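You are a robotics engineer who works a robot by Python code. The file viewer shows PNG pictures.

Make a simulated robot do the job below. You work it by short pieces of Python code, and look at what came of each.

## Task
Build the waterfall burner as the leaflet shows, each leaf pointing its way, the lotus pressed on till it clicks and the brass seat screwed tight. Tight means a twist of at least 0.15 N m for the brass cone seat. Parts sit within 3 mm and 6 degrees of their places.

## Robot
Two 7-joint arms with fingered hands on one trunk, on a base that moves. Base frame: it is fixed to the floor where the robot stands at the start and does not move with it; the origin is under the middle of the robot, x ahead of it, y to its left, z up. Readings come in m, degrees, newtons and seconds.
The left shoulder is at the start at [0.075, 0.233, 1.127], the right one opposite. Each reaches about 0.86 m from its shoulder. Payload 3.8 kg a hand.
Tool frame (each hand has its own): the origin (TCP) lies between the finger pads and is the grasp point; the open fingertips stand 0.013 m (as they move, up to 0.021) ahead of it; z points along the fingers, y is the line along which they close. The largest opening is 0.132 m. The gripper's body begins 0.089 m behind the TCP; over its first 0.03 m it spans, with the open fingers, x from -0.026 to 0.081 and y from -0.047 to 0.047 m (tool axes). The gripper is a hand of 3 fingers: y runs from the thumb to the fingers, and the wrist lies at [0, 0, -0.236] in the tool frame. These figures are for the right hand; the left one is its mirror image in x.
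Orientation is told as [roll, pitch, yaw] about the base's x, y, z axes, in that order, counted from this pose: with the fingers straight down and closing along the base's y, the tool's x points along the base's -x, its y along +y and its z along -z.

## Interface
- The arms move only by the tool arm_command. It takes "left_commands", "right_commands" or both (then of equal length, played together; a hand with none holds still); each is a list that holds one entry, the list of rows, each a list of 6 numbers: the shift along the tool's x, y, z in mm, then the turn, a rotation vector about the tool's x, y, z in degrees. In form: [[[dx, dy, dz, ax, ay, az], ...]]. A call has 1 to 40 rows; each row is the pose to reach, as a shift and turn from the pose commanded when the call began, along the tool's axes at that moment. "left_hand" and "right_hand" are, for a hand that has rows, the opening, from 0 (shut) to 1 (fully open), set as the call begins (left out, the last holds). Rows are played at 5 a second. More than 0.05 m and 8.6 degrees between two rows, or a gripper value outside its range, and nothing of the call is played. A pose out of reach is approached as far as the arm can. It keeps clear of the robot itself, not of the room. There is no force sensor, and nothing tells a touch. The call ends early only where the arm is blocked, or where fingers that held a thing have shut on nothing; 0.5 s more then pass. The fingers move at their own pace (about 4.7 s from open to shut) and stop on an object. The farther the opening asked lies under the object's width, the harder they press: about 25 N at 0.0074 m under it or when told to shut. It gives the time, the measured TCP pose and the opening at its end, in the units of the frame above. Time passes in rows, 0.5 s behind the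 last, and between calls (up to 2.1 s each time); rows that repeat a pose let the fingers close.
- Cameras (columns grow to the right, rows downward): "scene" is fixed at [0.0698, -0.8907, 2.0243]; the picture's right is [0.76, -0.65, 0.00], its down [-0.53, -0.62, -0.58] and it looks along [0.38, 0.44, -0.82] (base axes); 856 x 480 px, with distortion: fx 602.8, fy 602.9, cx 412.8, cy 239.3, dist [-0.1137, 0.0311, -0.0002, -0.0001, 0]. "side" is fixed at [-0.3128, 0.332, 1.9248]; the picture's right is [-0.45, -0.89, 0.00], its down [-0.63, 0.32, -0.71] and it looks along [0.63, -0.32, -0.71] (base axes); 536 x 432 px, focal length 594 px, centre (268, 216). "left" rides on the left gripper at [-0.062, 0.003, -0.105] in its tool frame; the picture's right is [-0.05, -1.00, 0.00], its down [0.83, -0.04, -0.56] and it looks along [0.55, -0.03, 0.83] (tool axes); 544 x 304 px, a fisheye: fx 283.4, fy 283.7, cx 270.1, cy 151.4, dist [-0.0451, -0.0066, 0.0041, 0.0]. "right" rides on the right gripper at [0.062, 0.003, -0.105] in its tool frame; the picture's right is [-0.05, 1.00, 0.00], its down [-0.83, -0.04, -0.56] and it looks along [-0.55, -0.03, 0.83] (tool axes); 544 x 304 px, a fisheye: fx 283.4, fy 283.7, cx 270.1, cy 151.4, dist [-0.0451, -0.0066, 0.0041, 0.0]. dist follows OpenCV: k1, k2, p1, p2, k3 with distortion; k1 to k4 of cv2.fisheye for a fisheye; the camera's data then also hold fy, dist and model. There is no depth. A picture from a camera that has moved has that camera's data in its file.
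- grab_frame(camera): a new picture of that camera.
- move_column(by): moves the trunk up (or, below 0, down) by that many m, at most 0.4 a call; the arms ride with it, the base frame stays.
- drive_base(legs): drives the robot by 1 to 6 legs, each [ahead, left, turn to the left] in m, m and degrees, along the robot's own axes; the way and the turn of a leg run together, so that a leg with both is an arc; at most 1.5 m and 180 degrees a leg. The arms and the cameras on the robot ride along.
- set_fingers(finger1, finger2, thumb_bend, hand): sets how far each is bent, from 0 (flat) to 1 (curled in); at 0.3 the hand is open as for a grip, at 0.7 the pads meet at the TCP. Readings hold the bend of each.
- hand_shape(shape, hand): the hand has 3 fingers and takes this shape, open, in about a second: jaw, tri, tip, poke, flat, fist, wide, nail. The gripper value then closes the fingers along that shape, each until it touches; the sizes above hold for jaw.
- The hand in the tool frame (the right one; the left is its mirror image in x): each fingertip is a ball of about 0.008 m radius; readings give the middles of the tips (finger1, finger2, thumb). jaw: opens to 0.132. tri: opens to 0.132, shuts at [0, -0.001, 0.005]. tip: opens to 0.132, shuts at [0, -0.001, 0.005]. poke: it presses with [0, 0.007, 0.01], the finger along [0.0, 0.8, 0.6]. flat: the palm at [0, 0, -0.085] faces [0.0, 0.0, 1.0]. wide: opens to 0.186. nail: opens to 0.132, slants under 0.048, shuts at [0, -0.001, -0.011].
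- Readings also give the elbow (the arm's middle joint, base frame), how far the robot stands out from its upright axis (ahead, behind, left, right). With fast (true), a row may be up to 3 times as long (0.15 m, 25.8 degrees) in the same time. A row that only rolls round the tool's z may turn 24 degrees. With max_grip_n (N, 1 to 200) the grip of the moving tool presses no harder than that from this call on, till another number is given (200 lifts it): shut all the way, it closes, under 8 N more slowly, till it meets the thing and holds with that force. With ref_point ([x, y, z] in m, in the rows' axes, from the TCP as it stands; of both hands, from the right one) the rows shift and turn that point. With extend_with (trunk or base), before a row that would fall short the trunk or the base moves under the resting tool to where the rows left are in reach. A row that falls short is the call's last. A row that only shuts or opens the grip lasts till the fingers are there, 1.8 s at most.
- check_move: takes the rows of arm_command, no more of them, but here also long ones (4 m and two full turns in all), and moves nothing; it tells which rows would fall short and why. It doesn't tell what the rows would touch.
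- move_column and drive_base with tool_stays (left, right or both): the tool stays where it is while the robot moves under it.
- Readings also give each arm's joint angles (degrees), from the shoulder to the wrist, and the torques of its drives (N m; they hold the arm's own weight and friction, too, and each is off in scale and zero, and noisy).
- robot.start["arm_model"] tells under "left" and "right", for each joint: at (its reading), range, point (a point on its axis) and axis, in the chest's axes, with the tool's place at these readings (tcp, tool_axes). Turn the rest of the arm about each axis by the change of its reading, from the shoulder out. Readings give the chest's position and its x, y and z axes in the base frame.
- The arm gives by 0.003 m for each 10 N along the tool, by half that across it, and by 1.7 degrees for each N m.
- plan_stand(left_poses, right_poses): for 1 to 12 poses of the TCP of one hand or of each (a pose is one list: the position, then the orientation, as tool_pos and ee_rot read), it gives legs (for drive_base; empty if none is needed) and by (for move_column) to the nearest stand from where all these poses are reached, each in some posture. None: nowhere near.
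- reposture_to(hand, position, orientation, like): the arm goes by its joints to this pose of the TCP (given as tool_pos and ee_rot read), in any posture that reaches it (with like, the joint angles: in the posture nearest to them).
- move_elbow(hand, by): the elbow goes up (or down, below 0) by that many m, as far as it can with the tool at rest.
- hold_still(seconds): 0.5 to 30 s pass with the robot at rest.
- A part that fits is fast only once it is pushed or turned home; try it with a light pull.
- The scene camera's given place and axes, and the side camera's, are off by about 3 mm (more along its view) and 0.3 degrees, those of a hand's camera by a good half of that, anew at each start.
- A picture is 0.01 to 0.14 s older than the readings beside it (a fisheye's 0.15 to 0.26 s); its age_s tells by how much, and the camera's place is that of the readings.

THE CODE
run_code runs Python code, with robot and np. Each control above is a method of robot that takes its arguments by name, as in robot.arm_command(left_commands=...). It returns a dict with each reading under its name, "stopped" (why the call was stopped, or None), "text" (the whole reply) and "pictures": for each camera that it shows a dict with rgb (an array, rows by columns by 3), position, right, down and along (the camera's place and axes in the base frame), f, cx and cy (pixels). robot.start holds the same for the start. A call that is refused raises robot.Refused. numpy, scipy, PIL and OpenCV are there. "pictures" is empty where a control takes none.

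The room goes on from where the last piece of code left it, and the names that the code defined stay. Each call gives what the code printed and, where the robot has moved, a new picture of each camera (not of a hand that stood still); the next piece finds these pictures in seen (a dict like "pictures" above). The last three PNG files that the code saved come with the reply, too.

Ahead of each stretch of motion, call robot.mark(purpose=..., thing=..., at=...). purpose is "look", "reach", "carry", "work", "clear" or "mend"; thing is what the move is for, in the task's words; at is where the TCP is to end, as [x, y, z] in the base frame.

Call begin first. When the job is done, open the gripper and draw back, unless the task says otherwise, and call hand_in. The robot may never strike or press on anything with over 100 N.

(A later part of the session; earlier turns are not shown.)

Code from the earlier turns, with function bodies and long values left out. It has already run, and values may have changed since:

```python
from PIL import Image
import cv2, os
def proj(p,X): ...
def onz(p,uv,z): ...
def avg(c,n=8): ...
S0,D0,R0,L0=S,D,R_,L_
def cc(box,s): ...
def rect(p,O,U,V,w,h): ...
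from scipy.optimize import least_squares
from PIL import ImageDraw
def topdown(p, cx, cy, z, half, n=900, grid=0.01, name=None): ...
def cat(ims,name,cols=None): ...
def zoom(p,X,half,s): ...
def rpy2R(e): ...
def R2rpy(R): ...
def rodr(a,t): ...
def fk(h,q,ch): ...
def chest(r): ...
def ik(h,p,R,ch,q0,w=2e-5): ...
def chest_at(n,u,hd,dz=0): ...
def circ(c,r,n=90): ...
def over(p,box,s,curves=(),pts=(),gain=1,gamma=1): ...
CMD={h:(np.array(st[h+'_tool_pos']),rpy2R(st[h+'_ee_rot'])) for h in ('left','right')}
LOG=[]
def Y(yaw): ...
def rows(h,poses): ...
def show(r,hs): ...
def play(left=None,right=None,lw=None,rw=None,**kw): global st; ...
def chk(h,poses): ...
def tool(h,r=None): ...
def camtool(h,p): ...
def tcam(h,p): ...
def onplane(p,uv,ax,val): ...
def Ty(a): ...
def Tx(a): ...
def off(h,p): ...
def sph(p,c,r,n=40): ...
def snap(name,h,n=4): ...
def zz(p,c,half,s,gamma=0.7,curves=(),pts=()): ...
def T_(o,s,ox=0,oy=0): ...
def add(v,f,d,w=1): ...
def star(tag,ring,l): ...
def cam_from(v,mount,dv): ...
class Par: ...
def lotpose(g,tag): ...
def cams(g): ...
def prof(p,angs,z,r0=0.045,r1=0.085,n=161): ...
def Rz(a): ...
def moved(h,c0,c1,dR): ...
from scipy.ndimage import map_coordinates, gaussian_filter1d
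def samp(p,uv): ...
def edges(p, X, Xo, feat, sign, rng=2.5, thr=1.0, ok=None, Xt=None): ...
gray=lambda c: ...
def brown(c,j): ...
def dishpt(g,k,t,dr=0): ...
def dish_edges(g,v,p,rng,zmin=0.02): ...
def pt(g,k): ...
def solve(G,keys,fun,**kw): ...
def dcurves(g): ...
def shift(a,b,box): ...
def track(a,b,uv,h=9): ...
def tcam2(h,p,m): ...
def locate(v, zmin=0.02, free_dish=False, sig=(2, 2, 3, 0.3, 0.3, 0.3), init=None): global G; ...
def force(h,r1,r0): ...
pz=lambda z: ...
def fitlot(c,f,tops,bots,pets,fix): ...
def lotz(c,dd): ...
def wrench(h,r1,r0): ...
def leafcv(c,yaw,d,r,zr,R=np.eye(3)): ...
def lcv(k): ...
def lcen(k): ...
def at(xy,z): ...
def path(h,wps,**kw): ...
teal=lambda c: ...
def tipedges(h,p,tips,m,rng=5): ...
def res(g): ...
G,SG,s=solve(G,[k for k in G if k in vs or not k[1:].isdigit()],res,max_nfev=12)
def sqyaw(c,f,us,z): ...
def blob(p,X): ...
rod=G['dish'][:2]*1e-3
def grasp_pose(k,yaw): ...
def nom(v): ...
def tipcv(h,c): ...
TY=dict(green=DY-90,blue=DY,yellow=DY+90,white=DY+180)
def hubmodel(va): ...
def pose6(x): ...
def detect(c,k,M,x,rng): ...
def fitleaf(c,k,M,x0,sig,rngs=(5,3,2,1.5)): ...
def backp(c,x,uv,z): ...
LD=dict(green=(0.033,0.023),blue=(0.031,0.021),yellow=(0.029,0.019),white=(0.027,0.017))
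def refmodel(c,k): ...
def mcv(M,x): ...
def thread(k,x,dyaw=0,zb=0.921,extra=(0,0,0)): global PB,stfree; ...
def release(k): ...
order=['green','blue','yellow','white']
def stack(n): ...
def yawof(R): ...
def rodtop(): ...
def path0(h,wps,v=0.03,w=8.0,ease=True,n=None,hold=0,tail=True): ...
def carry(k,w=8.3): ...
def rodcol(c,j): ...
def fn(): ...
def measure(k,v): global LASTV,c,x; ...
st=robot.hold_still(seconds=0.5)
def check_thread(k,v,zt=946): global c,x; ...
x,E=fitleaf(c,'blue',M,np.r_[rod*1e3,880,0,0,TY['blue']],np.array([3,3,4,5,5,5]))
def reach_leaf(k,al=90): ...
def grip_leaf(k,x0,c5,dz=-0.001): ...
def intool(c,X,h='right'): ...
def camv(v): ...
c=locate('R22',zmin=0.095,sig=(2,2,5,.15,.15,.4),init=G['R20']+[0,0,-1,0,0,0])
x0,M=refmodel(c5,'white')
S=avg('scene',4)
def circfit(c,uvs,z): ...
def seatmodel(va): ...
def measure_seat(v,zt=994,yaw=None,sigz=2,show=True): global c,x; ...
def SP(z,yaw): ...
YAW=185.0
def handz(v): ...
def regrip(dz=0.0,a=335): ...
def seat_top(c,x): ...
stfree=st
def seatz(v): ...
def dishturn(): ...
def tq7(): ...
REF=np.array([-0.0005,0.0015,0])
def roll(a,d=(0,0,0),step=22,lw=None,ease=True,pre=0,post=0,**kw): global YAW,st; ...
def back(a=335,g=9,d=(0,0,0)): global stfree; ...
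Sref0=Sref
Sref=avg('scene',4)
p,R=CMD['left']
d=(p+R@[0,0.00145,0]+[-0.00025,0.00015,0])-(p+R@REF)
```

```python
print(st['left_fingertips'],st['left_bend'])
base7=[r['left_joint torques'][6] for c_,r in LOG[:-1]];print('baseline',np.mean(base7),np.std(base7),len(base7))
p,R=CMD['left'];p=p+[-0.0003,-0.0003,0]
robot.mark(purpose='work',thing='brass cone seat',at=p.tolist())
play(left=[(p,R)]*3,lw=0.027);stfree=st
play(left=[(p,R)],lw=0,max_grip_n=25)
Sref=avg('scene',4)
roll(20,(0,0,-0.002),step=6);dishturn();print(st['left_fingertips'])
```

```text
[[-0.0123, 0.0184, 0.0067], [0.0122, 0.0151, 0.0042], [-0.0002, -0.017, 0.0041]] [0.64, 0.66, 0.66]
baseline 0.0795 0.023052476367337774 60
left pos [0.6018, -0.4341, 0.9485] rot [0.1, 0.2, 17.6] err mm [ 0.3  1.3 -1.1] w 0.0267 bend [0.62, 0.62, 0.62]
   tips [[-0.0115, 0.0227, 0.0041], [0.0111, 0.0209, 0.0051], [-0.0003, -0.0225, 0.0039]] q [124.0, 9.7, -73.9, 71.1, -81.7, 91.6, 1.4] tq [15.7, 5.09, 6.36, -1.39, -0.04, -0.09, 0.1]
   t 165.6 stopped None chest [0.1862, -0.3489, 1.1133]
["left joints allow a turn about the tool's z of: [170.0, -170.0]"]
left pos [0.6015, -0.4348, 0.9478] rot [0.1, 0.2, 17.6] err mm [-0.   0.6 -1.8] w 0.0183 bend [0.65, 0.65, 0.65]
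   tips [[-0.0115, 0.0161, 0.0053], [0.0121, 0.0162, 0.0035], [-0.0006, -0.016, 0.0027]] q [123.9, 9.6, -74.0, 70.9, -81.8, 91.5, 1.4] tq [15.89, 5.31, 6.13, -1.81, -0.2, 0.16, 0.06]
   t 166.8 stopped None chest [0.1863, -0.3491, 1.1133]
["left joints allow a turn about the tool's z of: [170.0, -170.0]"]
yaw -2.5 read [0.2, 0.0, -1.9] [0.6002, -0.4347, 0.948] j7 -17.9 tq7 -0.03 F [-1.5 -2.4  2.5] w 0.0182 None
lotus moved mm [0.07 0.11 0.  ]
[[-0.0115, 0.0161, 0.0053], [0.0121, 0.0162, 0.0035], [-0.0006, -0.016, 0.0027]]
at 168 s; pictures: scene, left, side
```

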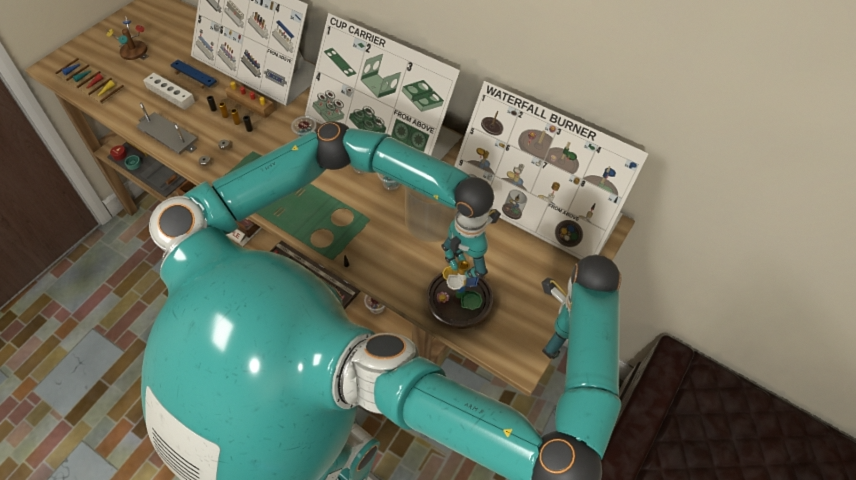

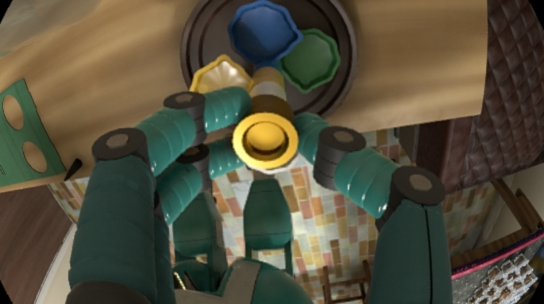

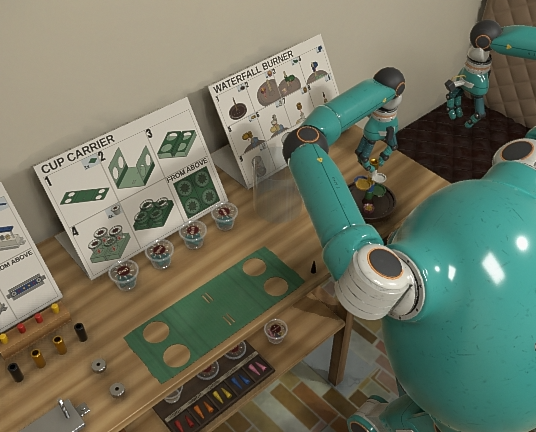

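```python
robot.mark(purpose='work',thing='brass cone seat',at=CMD['left'][0].tolist())
for i in range(3):
    roll(25,(0,0,-0.0005),step=8);m=dishturn();print('twist',round(0.08-tq7(),3),st['left_fingertips'])
    if m>0.0015 or 0.08-tq7()>0.25: break
```

```text
yaw -27.5 read [0.1, 0.2, -27.0] [0.5995, -0.4335, 0.9473] j7 -42.7 tq7 -0.04 F [-1.3 -2.3  2.9] w 0.0182 None
lotus moved mm [0.2 0.2 0. ]
twist 0.12 [[-0.0115, 0.0161, 0.0053], [0.0121, 0.0162, 0.0035], [-0.0006, -0.016, 0.0027]]
yaw -52.5 read [-0.2, 0.0, -52.1] [0.5986, -0.4326, 0.9468] j7 -67.6 tq7 -0.16 F [-2.2 -2.6  4.2] w 0.0182 None
lotus moved mm [0.18 0.09 0.  ]
twist 0.24 [[-0.012, 0.0169, 0.005], [0.0117, 0.015, 0.0033], [-0.0006, -0.016, 0.0027]]
yaw -77.5 read [0.1, 0.4, -77.1] [0.5995, -0.4293, 0.945] j7 -92.6 tq7 -0.17 F [-1.3  4.5  4.2] w 0.0179 None
lotus moved mm [2.41 1.11 0.  ]
twist 0.25 [[-0.012, 0.0178, 0.004], [0.0116, 0.0121, 0.0036], [-0.0006, -0.016, 0.0027]]
at 172 s; pictures: scene, left, side
```

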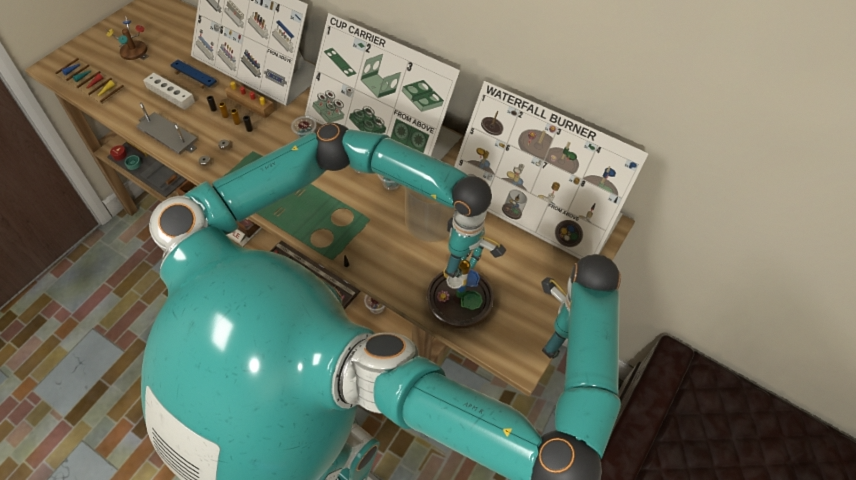

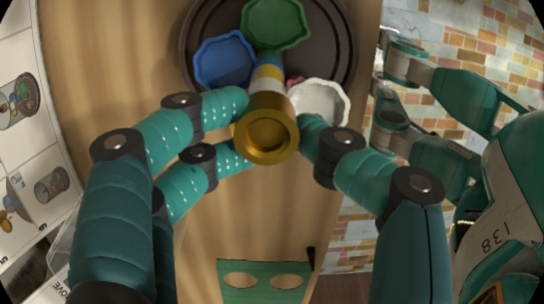

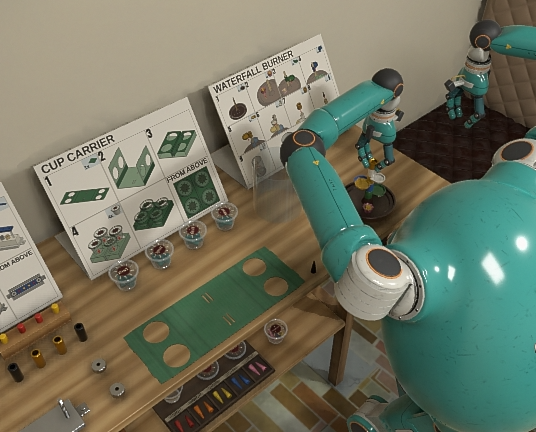

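```python
p,R=CMD['left']
robot.mark(purpose='clear',thing='brass cone seat',at=at(p,0.99).tolist())
play(left=[(p+[0,0,0.0015],R),(p+[0,0,0.0025],R),(p+[0,0,0.003],R),(p+[0,0,0.0032],R)]+path('left',[(at(p,0.995),R)],v=0.014)[1:],lw=0.031)
snap('L29','left')
robot.mark(purpose='reach',thing='incense cone',at=[0.464,-0.184,0.872])
play(left=path('left',[([0.53,-0.30,0.985],Y(-72)),([0.466,-0.188,0.905],Y(-66)),([0.464,-0.184,0.872],Y(-66),0.018)],v=0.04,tail=2),lw=0.024)
snap('L30','left');cL=nom('L30');c29=locate('L29',zmin=0.2,sig=(3,3,3,.1,.1,.4),init=[0,-1,-1.5,0,0,0])
D=avg('side',4);S=avg('scene',4)
cat([zz(cL,(272,85),32,12,0.6),zz(c29,(272,64),64,6,0.8)],fn())
cat([over(S,(420,240,505,335),8,gamma=0.8),over(D,(335,150,405,230),10,gamma=0.8)],fn())
```

```text
left pos [0.6005, -0.4318, 0.9936] rot [-0.1, 0.2, -77.5] err mm [ 0.5  1.9 -1.4] w 0.0323 bend [0.61, 0.6, 0.6]
   tips [[-0.0122, 0.0236, 0.0047], [0.0123, 0.0239, 0.0051], [-0.0001, -0.0245, 0.0037]] q [126.2, 10.0, -68.4, 69.4, -81.6, 97.5, -94.0] tq [15.06, 5.79, 6.21, -1.14, -0.1, -0.2, 0.14]
   t 174.4 stopped None chest [0.1867, -0.3483, 1.1139]
["left joints allow a turn about the tool's z of: [70.0, -270.0]"]
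L29 off [-1.  -0.1  0.1] [0.23 0.07 0.04]
left pos [0.4633, -0.1833, 0.8704] rot [0.1, 0.2, -66.0] err mm [-0.7  0.7 -1.6] w 0.0239 bend [0.63, 0.63, 0.63]
   tips [[-0.0125, 0.0197, 0.0046], [0.0123, 0.0196, 0.0055], [-0.0004, -0.0202, 0.0042]] q [99.1, 55.5, -70.8, 133.6, -92.0, 89.4, -70.4] tq [12.4, 2.82, 5.94, -0.49, -0.09, -0.16, 0.09]
   t 177.2 stopped None chest [0.1868, -0.3482, 1.1135]
["left joints allow a turn about the tool's z of: [100.0, -240.0]"]
L30 off [-0.2 -0.8 -0.9] [ 0.17 -0.06 -0.01]
L29 dev [-0.95 -1.66 -0.64 -0.01 -0.   -0.  ] sd [0.33 0.35 0.23 0.1  0.1  0.4 ] n 100 med 0.1
at 177 s; pictures: scene, left, side, q32.png, q33.png
```

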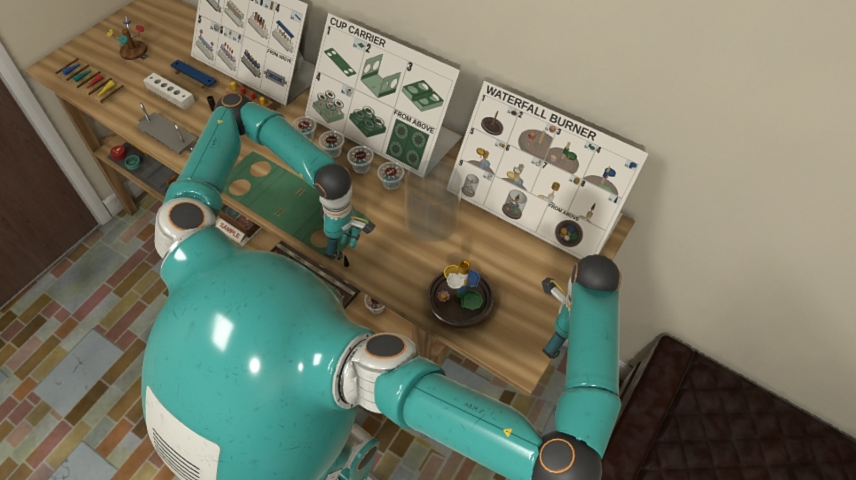

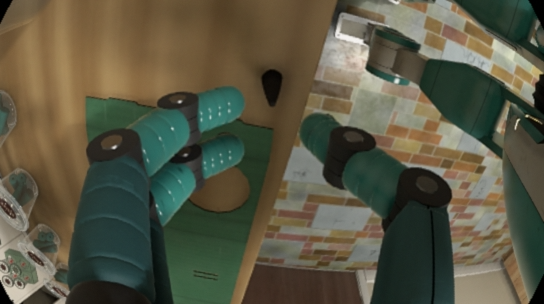

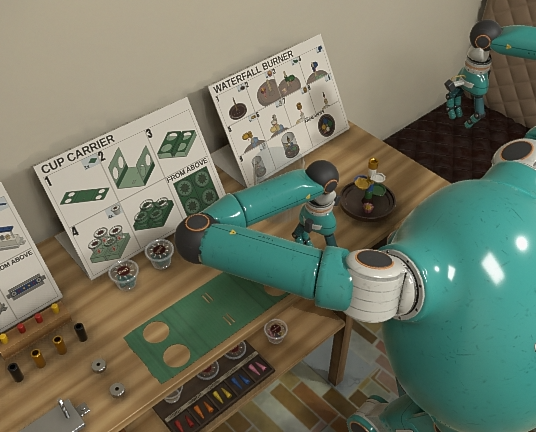

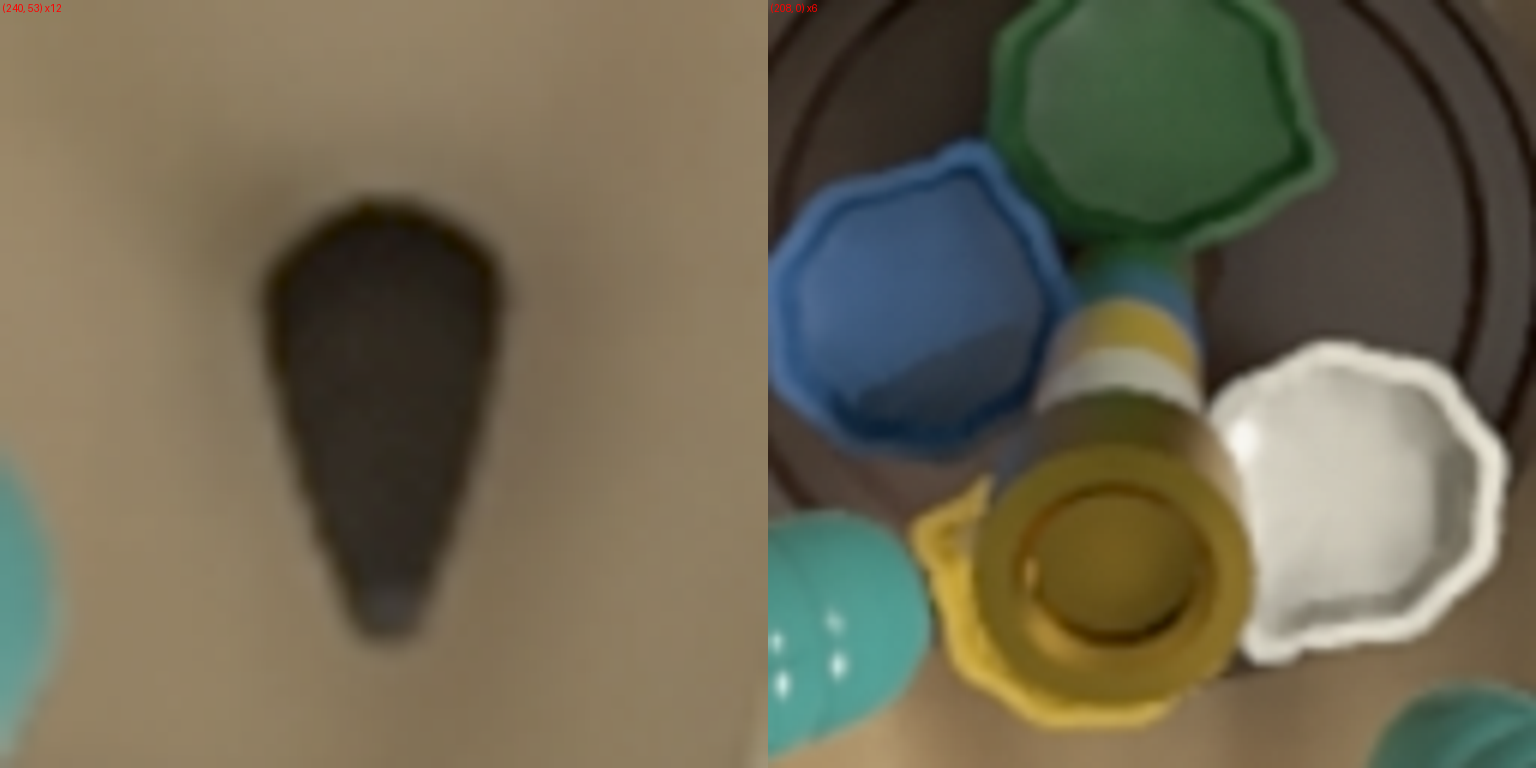

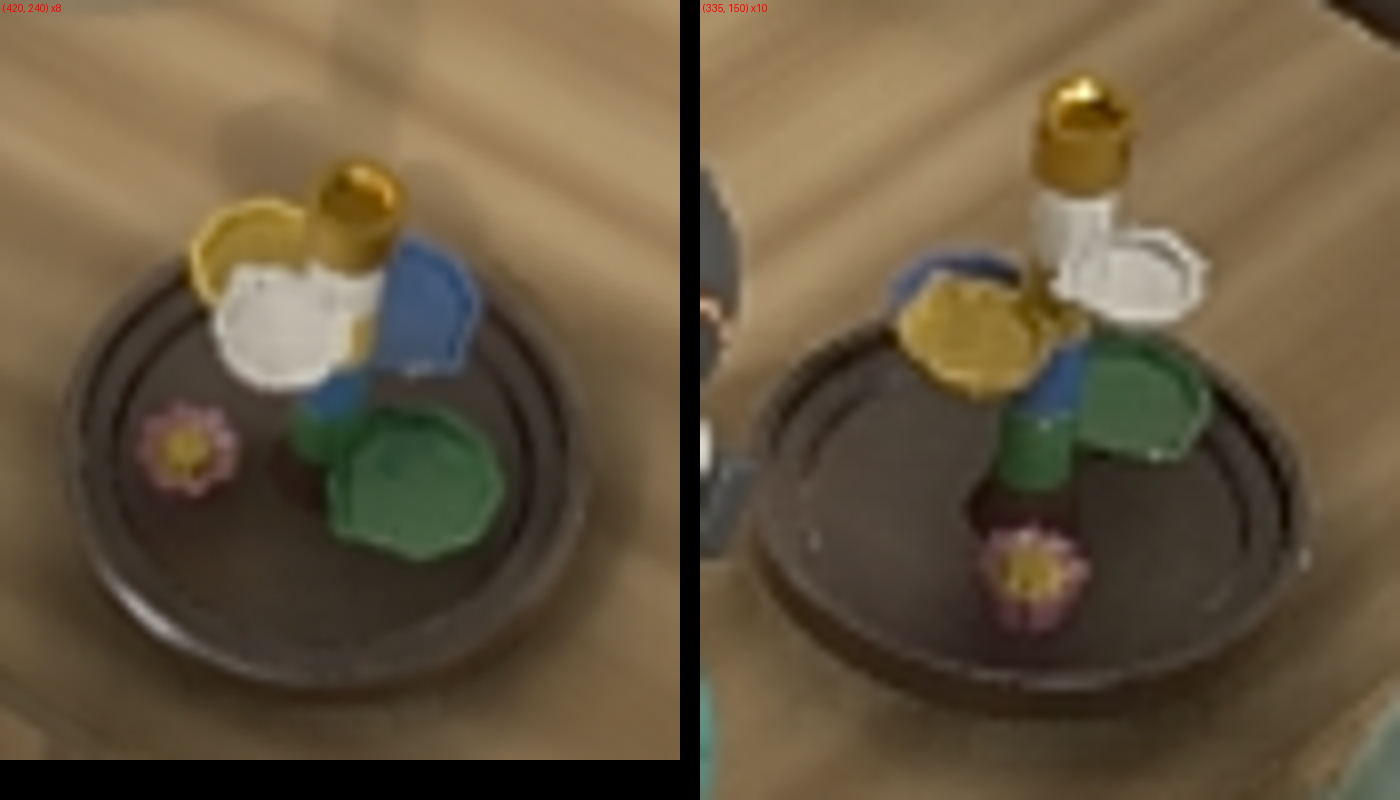

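```python
def fixed_dish(p,d0):
    g=dict(G);g['dish']=np.array(d0,float);t=np.linspace(0,2*np.pi,120,endpoint=False)
    for it in range(3):
        c=g['dish']*1e-3;cr=lambda r,t:np.c_[c[0]+r*np.cos(t),c[1]+r*np.sin(t),c[2]+0.007+0*t]
        rr=np.linspace(0.065,0.074,37);X=np.stack([cr(r,t) for r in rr],1);I=gray(samp(p,proj(p,X.reshape(-1,3)).reshape(len(t),-1,2)));j=gaussian_filter1d(I,3,axis=1).argmin(1);ok=(j>2)&(j<34)
        P_=X[np.arange(len(t)),j][ok];s=least_squares(lambda y:(np.linalg.norm(P_[:,:2]*1e3-y[:2],axis=1)-y[2])/0.4,np.r_[g['dish'][:2],69],loss='soft_l1');g['dish'][:2]=s.x[:2]
    return s.x
for nm,p in (('before',Sref0),('now',S)):
    d=fixed_dish(p,[600.8,-439.3,814]);l=onz(p,blob(p,[0.568,-0.417,0.83]),0.8305)*1e3;print(nm,d.round(2),l.round(2),np.degrees(np.arctan2(*(l[:2]-d[:2])[::-1])).round(2))
def outline(c,k,i):
    # leaf outline about its own middle, in the plane of its rim
    z=0.8304+0.025*(i+1)-0.0155;best=[]
    d,r=LD[k];cen=rod+d*np.array([np.cos(np.radians(TY[k]-7)),np.sin(np.radians(TY[k]-7))]);return z,cen
ims=[]
for i,k in enumerate(order):
    z,cen=outline(c29,k,i);im=topdown(c29,rod[0],rod[1],z,0.062,620,0);dr=ImageDraw.Draw(im)
    for a in (0,-5,-10):
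        u=np.radians(TY[k]+a);dr.line([(309.5,309.5),(309.5-305*np.sin(u),309.5-305*np.cos(u))],fill='red')
    ims.append(im)
cat(ims,fn(),2)
xw,E=fitleaf(c29,'white',M[-1:],np.r_[rod*1e3,930.4,0,0,186],np.array([.3,.3,.01,.01,.01,5]))
f=T_((240,53),12)
print('cone base',circfit(cL,[f(*u) for u in [(262,305),(505,300),(383,197),(300,228),(468,228)]],0.8008))
print('tip',[onz(cL,f(386,608),z).round(4) for z in(0.836,0.839,0.842)])
```

```text
before [ 599.55 -437.84   68.32] [ 562.44 -420.32  830.5 ] 154.72
now [ 601.36 -437.8    68.39] [ 565.47 -418.08  830.5 ] 151.21
white [ 600.99 -434.83  930.4     0.      0.    184.46] [0.07 0.23 0.01 0.01 0.01 0.47] 45 0.11
cone base [ 463.46 -184.82    6.52]
tip [array([ 0.4625, -0.1831,  0.836 ]), array([ 0.4631, -0.1843,  0.839 ]), array([ 0.4638, -0.1855,  0.842 ])]
at 177 s; pictures: q34.png
```

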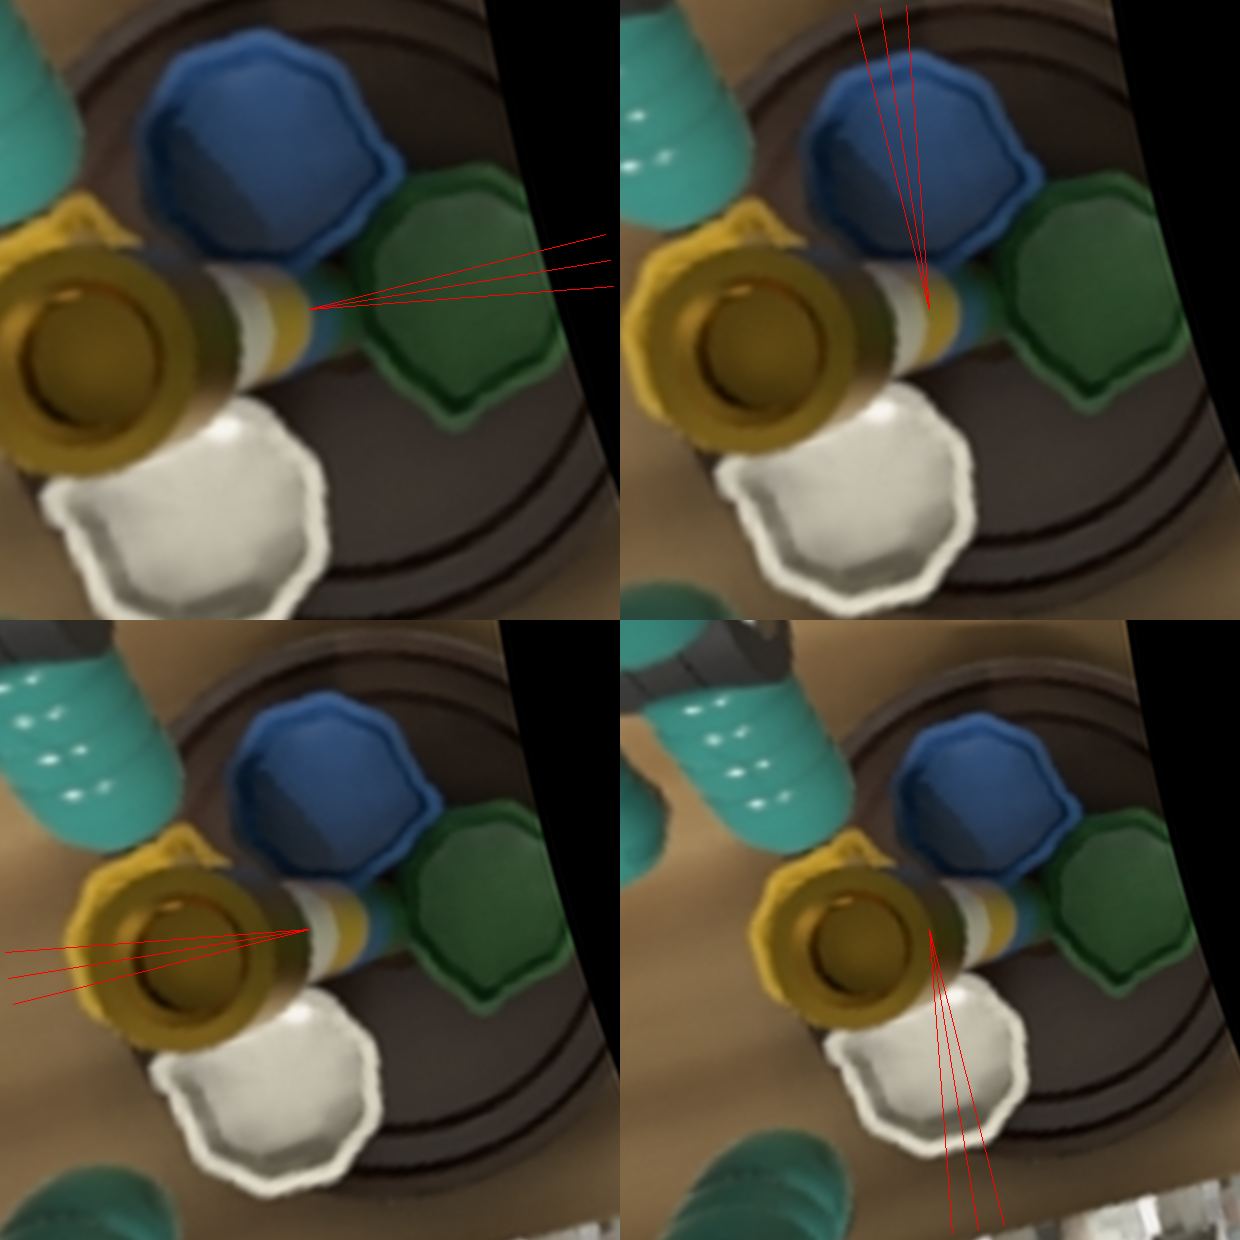

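```python
def lotus_xy(p,X0,z=0.8295):
    X=np.array(X0,float)
    for it in range(4):
        a=np.array(topdown(p,X[0],X[1],z,0.02,161,0)).astype(float);yy,xx=np.mgrid[-80:81,-80:81]*0.00025;r=np.hypot(xx,yy)
        w=np.clip(a[...,1]-a[...,2]-25,0,None)*(r<0.012);X=X-[(w*yy).sum()/w.sum(),(w*xx).sum()/w.sum()]
    return X*1e3
def rimshift(a,b,z=0.821):
    A=gray(np.array(topdown(a,0.6007,-0.4392,z,0.09,361,0)).astype(float)).astype(np.float32);B=gray(np.array(topdown(b,0.6007,-0.4392,z,0.09,361,0)).astype(float)).astype(np.float32)
    hp=lambda I:(np.log(I+10)-cv2.GaussianBlur(np.log(I+10),(0,0),8)).astype(np.float32)
    yy,xx=np.mgrid[-180:181,-180:181]*0.0005;r=np.hypot(xx,yy);w=a['position'][:2]-[0.6,-0.44];w/=np.linalg.norm(w);m=((r>0.056)&(r<0.08)&((-yy*w[0]-xx*w[1])/(r+1e-9)>-0.6)).astype(np.uint8)
    t=cv2.findTransformECC(hp(A),hp(B),np.eye(2,3,dtype=np.float32),cv2.MOTION_TRANSLATION,(3,100,1e-6),m,1)[1][:,2];return -t[::-1]*0.5
l0=lotus_xy(Sref0,[0.565,-0.418]);l1=lotus_xy(S,[0.568,-0.416]);sh=rimshift(Sref0,S);print(l0,l1,sh,rimshift(D0,D),rimshift(S0,Sref0))
v0=G['pin'][:2]-G['dish'][:2];v1=v0+l1-l0-sh;print(np.linalg.norm(v0),np.linalg.norm(v1),np.degrees(np.arctan2(v1[1],v1[0])-np.arctan2(v0[1],v0[0])))
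def leafshift(a,b,k,i):
    z=0.8325+0.025*(i+1)-0.0165;u=np.array([np.cos(np.radians(TY[k])),np.sin(np.radians(TY[k]))]);o=[]
    for p in (a,b):
        cen=np.array([0.5995,-0.4382])+LD[k][0]*u;A=np.array(topdown(p,cen[0],cen[1],z,0.04,321,0)).astype(float);yy,xx=np.mgrid[-160:161,-160:161]*0.00025
        o.append(Image.fromarray(A.astype(np.uint8)))
    return o
for v in('L18','L27'):
    cv_=camv(v);l=lotus_xy(cv_,[0.568,-0.415],0.830);xw,E=fitleaf(cv_,'white',M[-1:],np.r_[rod*1e3,930.4,0,0,193],np.array([1,1,.01,.01,.01,5]));a=np.degrees(np.arctan2(*(l-rod*1e3)[::-1]));print(v,l,a,xw[5]-a-45)
```

```text
[ 563.08304354 -418.10213168] [ 566.91580309 -416.17937103] [2.219408  0.5059963] [2.0904758 1.3108482] [-0.44468987  1.0044296 ]
39.68527024369087 39.07537420773954 -2.995670750411975
white [ 601.8  -434.78  930.4     0.      0.    194.86] [0.05 0.19 0.01 0.01 0.01 0.41] 54 0.12
L18 [ 567.24667782 -414.67869671] 149.55994264197216 0.30409727225020333
white [ 602.42 -433.79  930.4     0.     -0.    192.05] [0.04 0.16 0.01 0.01 0.01 0.33] 54 0.11
L27 [ 563.77298618 -412.50546077] 149.41330394426535 -2.360073426037019
at 177 s; pictures: none, as the robot has not moved
```

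```python
COL=dict(green=lambda a:np.clip(np.minimum(a[...,1]-a[...,0],a[...,1]-a[...,2])/18,0,1),blue=lambda a:np.clip((a[...,2]-a[...,0]-5)/35,0,1),yellow=lambda a:np.clip((a[...,1]-a[...,2]-30)/40,0,1),white=lambda a:np.clip((a.min(-1)-90)/70,0,1))
def polar_edges(p,cen,k,i,zb):
    z=zb+0.025*(i+1)-0.0155;d,r=LD[k];an=np.arange(-75,75,0.25);rr=np.arange(d-0.004,d+r*0.85,0.001)
    A=np.radians(TY[k]+an)[None];X=np.stack([cen[0]+rr[:,None]*np.cos(A),cen[1]+rr[:,None]*np.sin(A),z+0*A*rr[:,None]],-1)
    return samp(p,proj(p,X.reshape(-1,3)).reshape(len(rr),-1,2))
def turn(pa,ca,pb,cb,k,i,zb):
    A=COL[k](polar_edges(pa,ca,k,i,zb));B=COL[k](polar_edges(pb,cb,k,i,zb));o=[]
    for sl in (slice(70,300),slice(300,540)):
        e=[np.mean((A[:,sl]-np.roll(B,-s,1)[:,sl])**2) for s in range(-60,20)];o.append((np.argmin(e)-60)*0.25)
    return o
c0=np.array([0.5995,-0.4378])
for i,k in enumerate(order):
    print(k,'scene',turn(Sref0,c0,S,c0+sh*1e-3,k,i,0.8325),'hand',turn(camv('L18'),rod,c29,rod,k,i,0.8304),turn(camv('R22'),rod,c29,rod,k,i,0.8304) if i<3 else '')
ims=[]
for z in (0.830,0.917):
  for p,cen in ((Sref0,c0),(S,c0+sh*1e-3)):
    im=topdown(p,cen[0],cen[1],z,0.08,640,0);dr=ImageDraw.Draw(im)
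    for a in ((149.3,146.3,143.3) if z<0.9 else (194.3,189.3,184.3)):
        u=np.radians(a);dr.line([(319.5,319.5),(319.5-305*np.sin(u),319.5-305*np.cos(u))],fill='cyan')
    ims.append(im)
cat(ims,fn(),2)
```

```text
green scene [np.float64(-5.0), np.float64(-3.75)] hand [np.float64(-6.75), np.float64(-5.0)] [np.float64(-4.75), np.float64(-2.75)]
blue scene [np.float64(-4.0), np.float64(-4.25)] hand [np.float64(-15.0), np.float64(4.75)] [np.float64(-6.75), np.float64(-2.25)]
yellow scene [np.float64(-6.0), np.float64(-10.25)] hand [np.float64(-6.5), np.float64(-5.5)] [np.float64(-9.5), np.float64(4.75)]
white scene [np.float64(-7.75), np.float64(-9.0)] hand [np.float64(-10.5), np.float64(-10.5)]
at 177 s; pictures: q35.png
```

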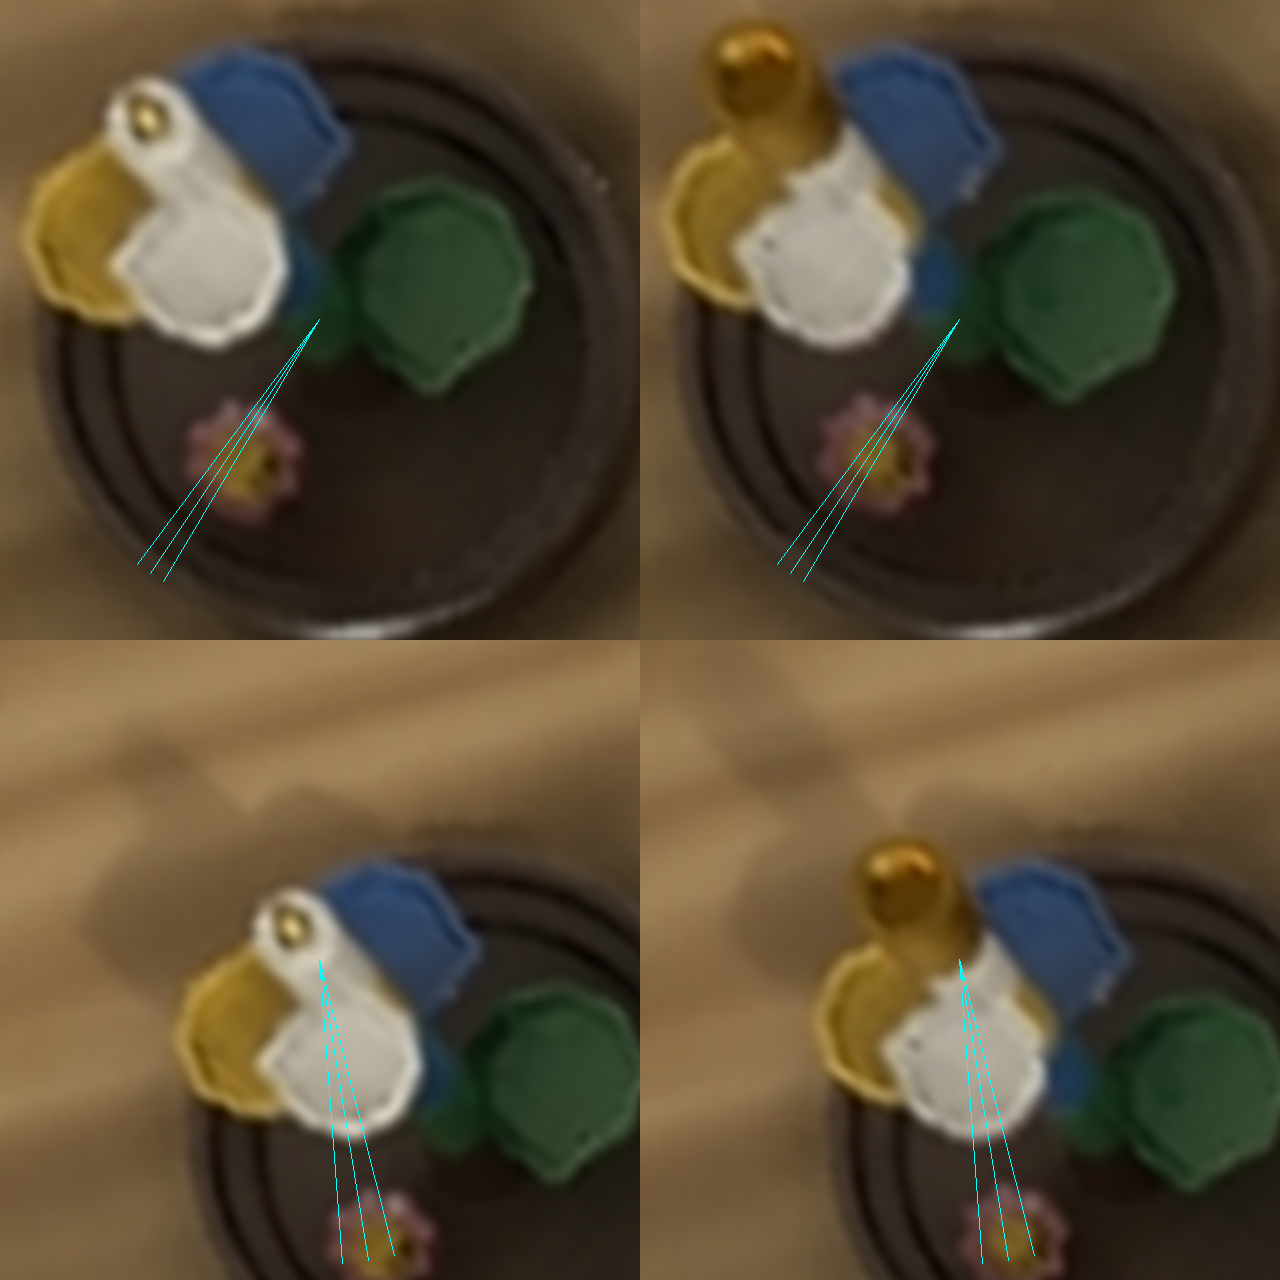

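```python
cone=np.array([0.46335,-0.1847,0.8008]);Rg=Y(-66);pg=cone+[0,0,0.0103]-Rg@[-0.0003,0.004,0.005]
robot.mark(purpose='reach',thing='incense cone',at=pg.tolist())
play(left=path('left',[(pg+[0,0,0.035],Rg,0.012),(pg,Rg,0.009)],tail=2));
snap('L31','left');cL2=nom('L31')
def conecv(b,a=np.array([0,0,1.])): return [circ(b,0.0065,24),circ(b+a*0.0395,0.0017,10)]
zz(cL2,(270,132),55,9,0.7,tipcv('left',cL2)+conecv(cone)).save(fn())
```

```text
left pos [0.4589, -0.1848, 0.8166] rot [0.2, 0.2, -66.0] err mm [-0.7  1.3  0.5] w 0.0239 bend [0.63, 0.63, 0.63]
   tips [[-0.0125, 0.0197, 0.0046], [0.0123, 0.0196, 0.0055], [-0.0004, -0.0202, 0.0042]] q [93.9, 53.5, -76.8, 132.8, -101.6, 85.8, -70.0] tq [12.51, 3.43, 5.98, 0.65, -0.03, -0.15, 0.08]
   t 179.3 stopped None chest [0.1868, -0.3482, 1.1135]
["left joints allow a turn about the tool's z of: [100.0, -250.0]"]
L31 off [ 0.5  1.4 -0.2] [ 0.11 -0.06 -0.04]
at 179 s; pictures: scene, left, side, q36.png
```

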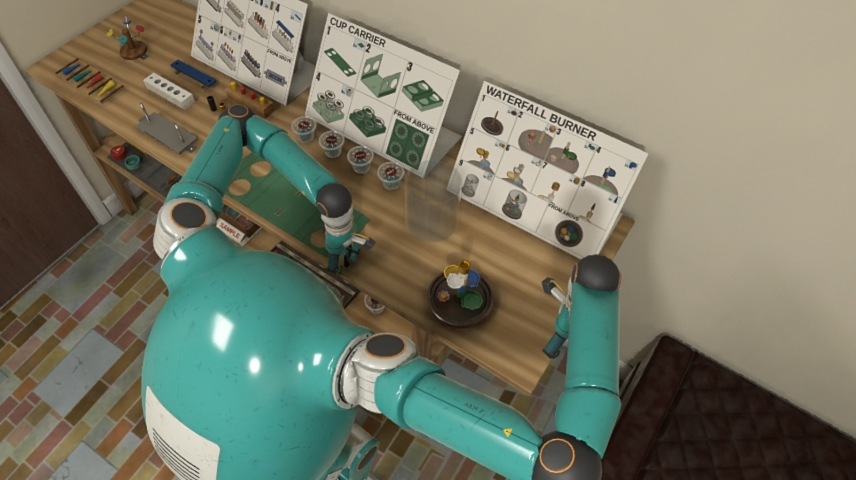

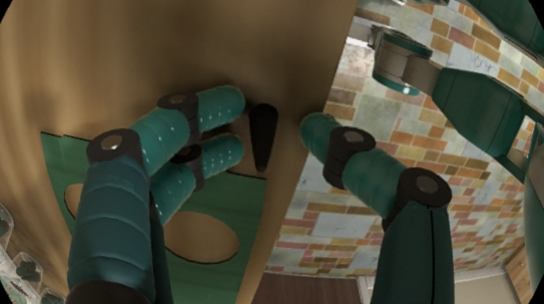

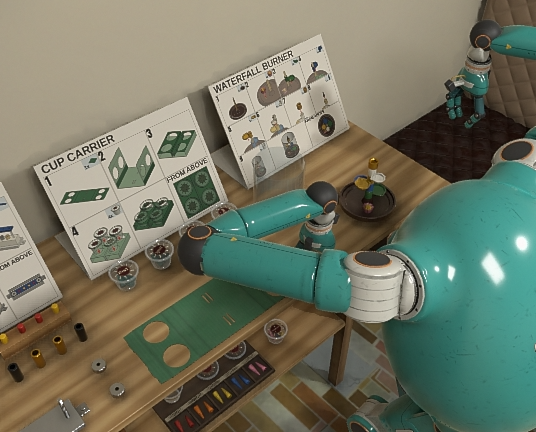

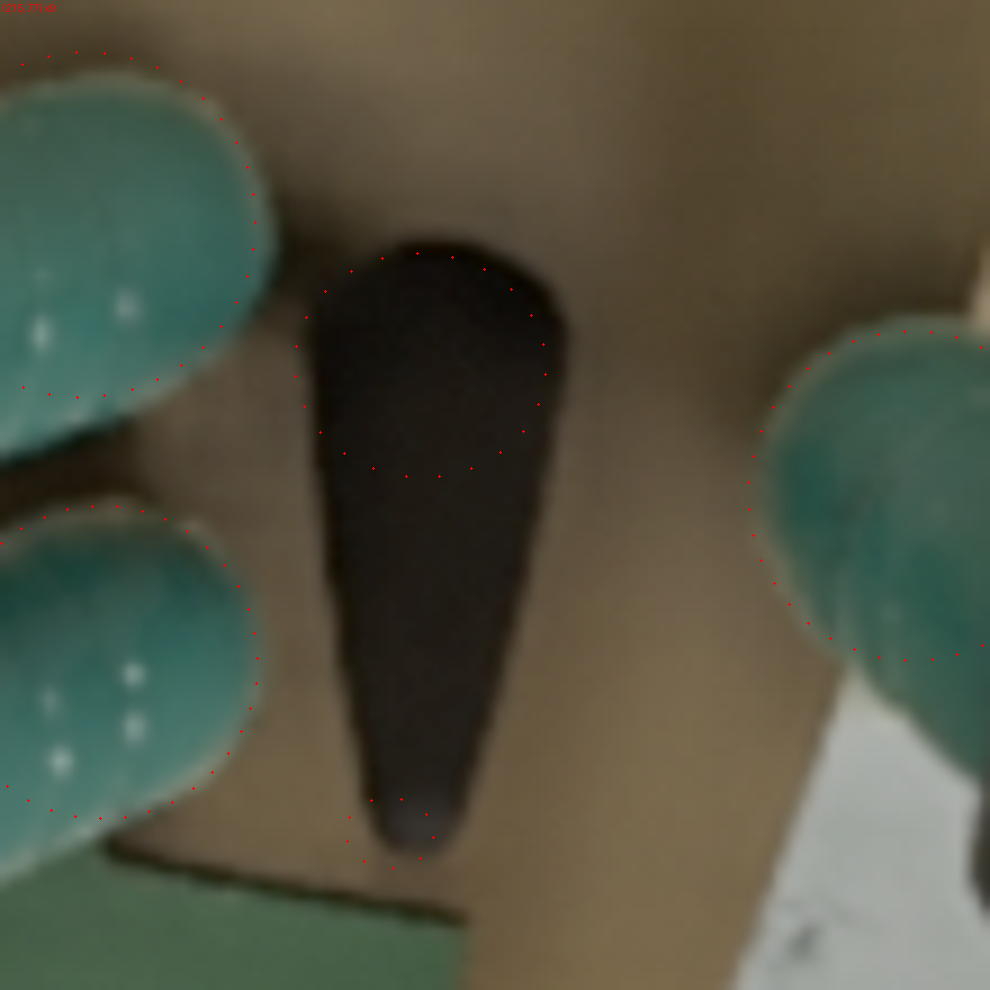

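```python
import inspect
print(CMD['left'][0], yawof(CMD['left'][1]))
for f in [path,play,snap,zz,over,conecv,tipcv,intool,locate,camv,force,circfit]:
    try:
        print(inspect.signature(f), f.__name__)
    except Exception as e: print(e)
print({k:v for k,v in st.items() if k not in ('pictures','text')})
```

```text
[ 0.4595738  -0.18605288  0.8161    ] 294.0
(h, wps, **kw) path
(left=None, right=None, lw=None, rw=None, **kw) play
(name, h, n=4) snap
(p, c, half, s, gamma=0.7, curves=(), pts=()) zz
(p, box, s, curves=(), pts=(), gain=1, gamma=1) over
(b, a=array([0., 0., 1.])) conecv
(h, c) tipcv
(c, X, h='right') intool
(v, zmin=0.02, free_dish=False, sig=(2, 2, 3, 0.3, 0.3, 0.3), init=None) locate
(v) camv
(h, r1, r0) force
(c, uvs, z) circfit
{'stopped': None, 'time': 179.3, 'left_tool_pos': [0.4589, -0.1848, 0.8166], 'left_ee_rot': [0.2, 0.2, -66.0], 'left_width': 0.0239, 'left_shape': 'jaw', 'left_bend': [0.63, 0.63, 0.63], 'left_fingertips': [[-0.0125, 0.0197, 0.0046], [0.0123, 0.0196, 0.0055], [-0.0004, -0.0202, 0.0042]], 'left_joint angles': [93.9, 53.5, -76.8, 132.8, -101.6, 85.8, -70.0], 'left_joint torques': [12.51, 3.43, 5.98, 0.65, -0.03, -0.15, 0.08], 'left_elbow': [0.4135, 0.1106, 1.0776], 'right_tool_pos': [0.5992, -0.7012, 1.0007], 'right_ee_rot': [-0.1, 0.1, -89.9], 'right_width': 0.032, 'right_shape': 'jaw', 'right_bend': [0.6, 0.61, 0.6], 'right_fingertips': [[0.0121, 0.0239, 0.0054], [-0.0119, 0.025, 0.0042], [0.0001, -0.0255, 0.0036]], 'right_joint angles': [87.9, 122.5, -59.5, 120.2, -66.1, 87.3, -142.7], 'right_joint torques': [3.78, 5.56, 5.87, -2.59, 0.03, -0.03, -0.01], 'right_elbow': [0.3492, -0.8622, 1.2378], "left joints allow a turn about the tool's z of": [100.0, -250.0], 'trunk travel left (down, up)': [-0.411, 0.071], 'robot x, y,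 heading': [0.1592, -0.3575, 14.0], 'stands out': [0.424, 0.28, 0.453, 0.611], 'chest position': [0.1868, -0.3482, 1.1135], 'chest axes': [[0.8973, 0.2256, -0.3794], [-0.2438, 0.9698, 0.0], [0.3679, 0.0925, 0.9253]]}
at 179 s; pictures: none, as the robot has not moved
```

```python
snap('L32','left')
c=nom('L32')
print(type(c), c.keys() if hasattr(c,'keys') else None)
from PIL import Image
im=Image.fromarray(np.clip(c['rgb'],0,255).astype(np.uint8)).resize((1632,912),Image.LANCZOS); im.save(fn())
b=np.array([0.4634,-0.1847,0.8008])
im2=zz(c,b+[0,0,0.015],60,8,0.7,conecv(b)+tipcv('left',c))
print(type(im2))
try: im2.save(fn())
except Exception as e: print(e)
```

```text
L32 off [ 0.5  1.4 -0.2] [ 0.11 -0.06 -0.04]
<class 'dict'> dict_keys(['position', 'right', 'down', 'along', 'f', 'cx', 'cy', 'fy', 'dist', 'model', 'age_s', 'rgb'])
<class 'PIL.Image.Image'>
at 179 s; pictures: q37.png, q38.png
```

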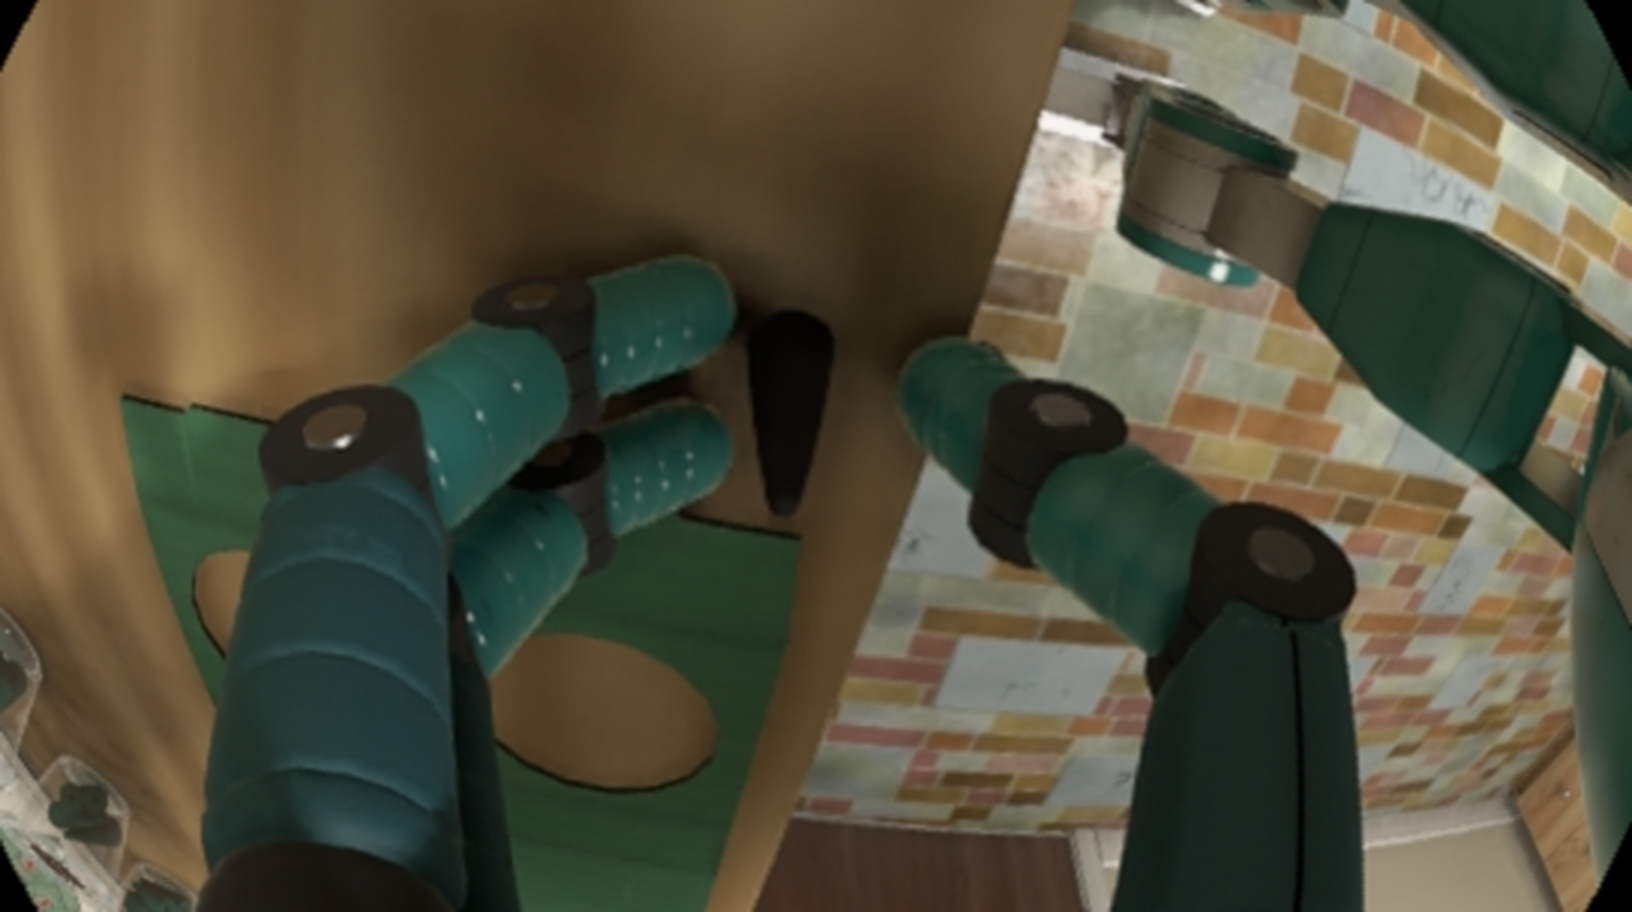

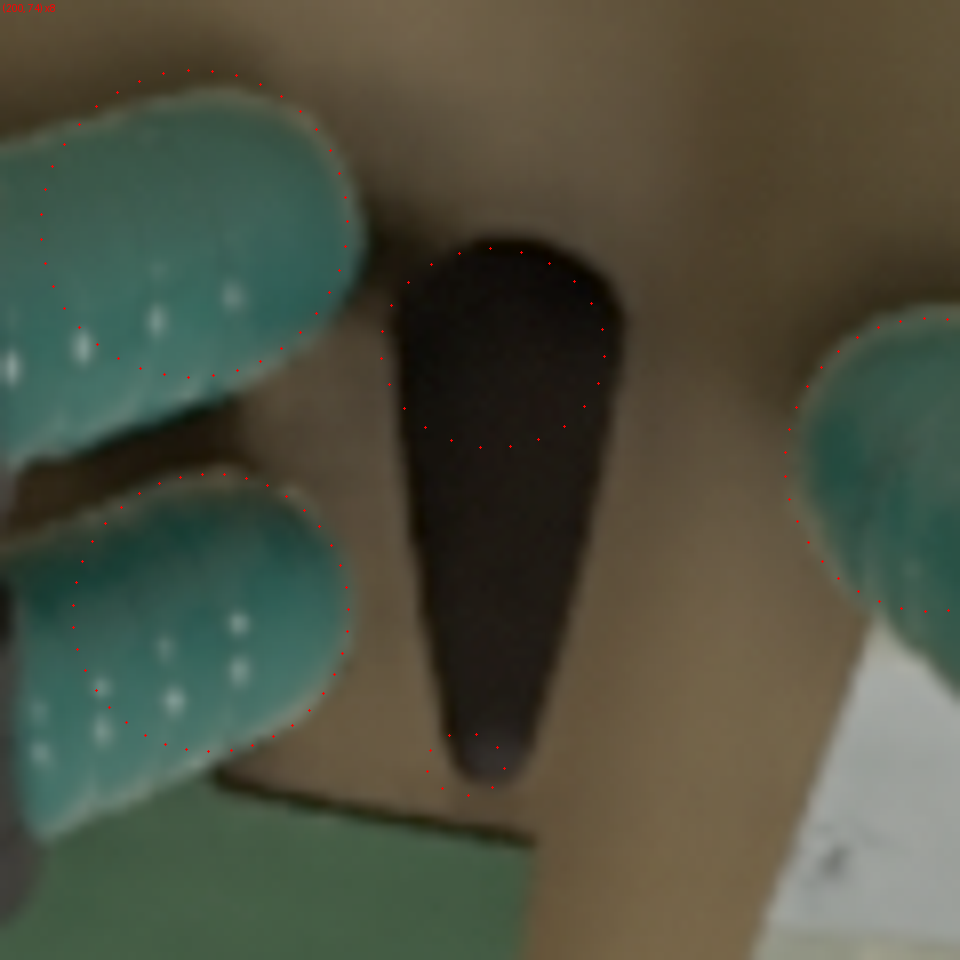

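```python
p0,R0=CMD['left']
p1=p0+R0@np.array([-0.0005,-0.001,0])
robot.mark(purpose='reach',thing='incense cone',at=[float(v) for v in p1])
r=play(left=[(p1,R0)]*3,lw=0.0,max_grip_n=4)
print(st['left_width'],st['left_fingertips'],st['time'],st['stopped'])
snap('L33','left'); c=nom('L33')
zz(c,b+[0,0,0.015],60,8,0.7,conecv(b)+tipcv('left',c)).save(fn())
```

```text
left pos [0.4597, -0.1847, 0.8167] rot [0.2, 0.2, -66.0] err mm [0.8 2.2 0.6] w 0.0013 bend [0.69, 0.68, 0.7]
   tips [[-0.0121, 0.01, 0.0047], [0.0123, 0.0114, 0.0045], [0.0003, -0.009, 0.005]] q [93.9, 53.4, -76.8, 132.9, -101.7, 85.9, -69.7] tq [12.51, 3.28, 5.97, 0.43, -0.02, -0.13, 0.09]
   t 180.4 stopped None chest [0.1868, -0.3482, 1.1135]
["left joints allow a turn about the tool's z of: [100.0, -250.0]"]
0.0013 [[-0.0121, 0.01, 0.0047], [0.0123, 0.0114, 0.0045], [0.0003, -0.009, 0.005]] 180.4 None
L33 off [-0.7  1.3 -0.3] [ 0.14  0.01 -0.13]
at 180 s; pictures: scene, left, side, q39.png
```

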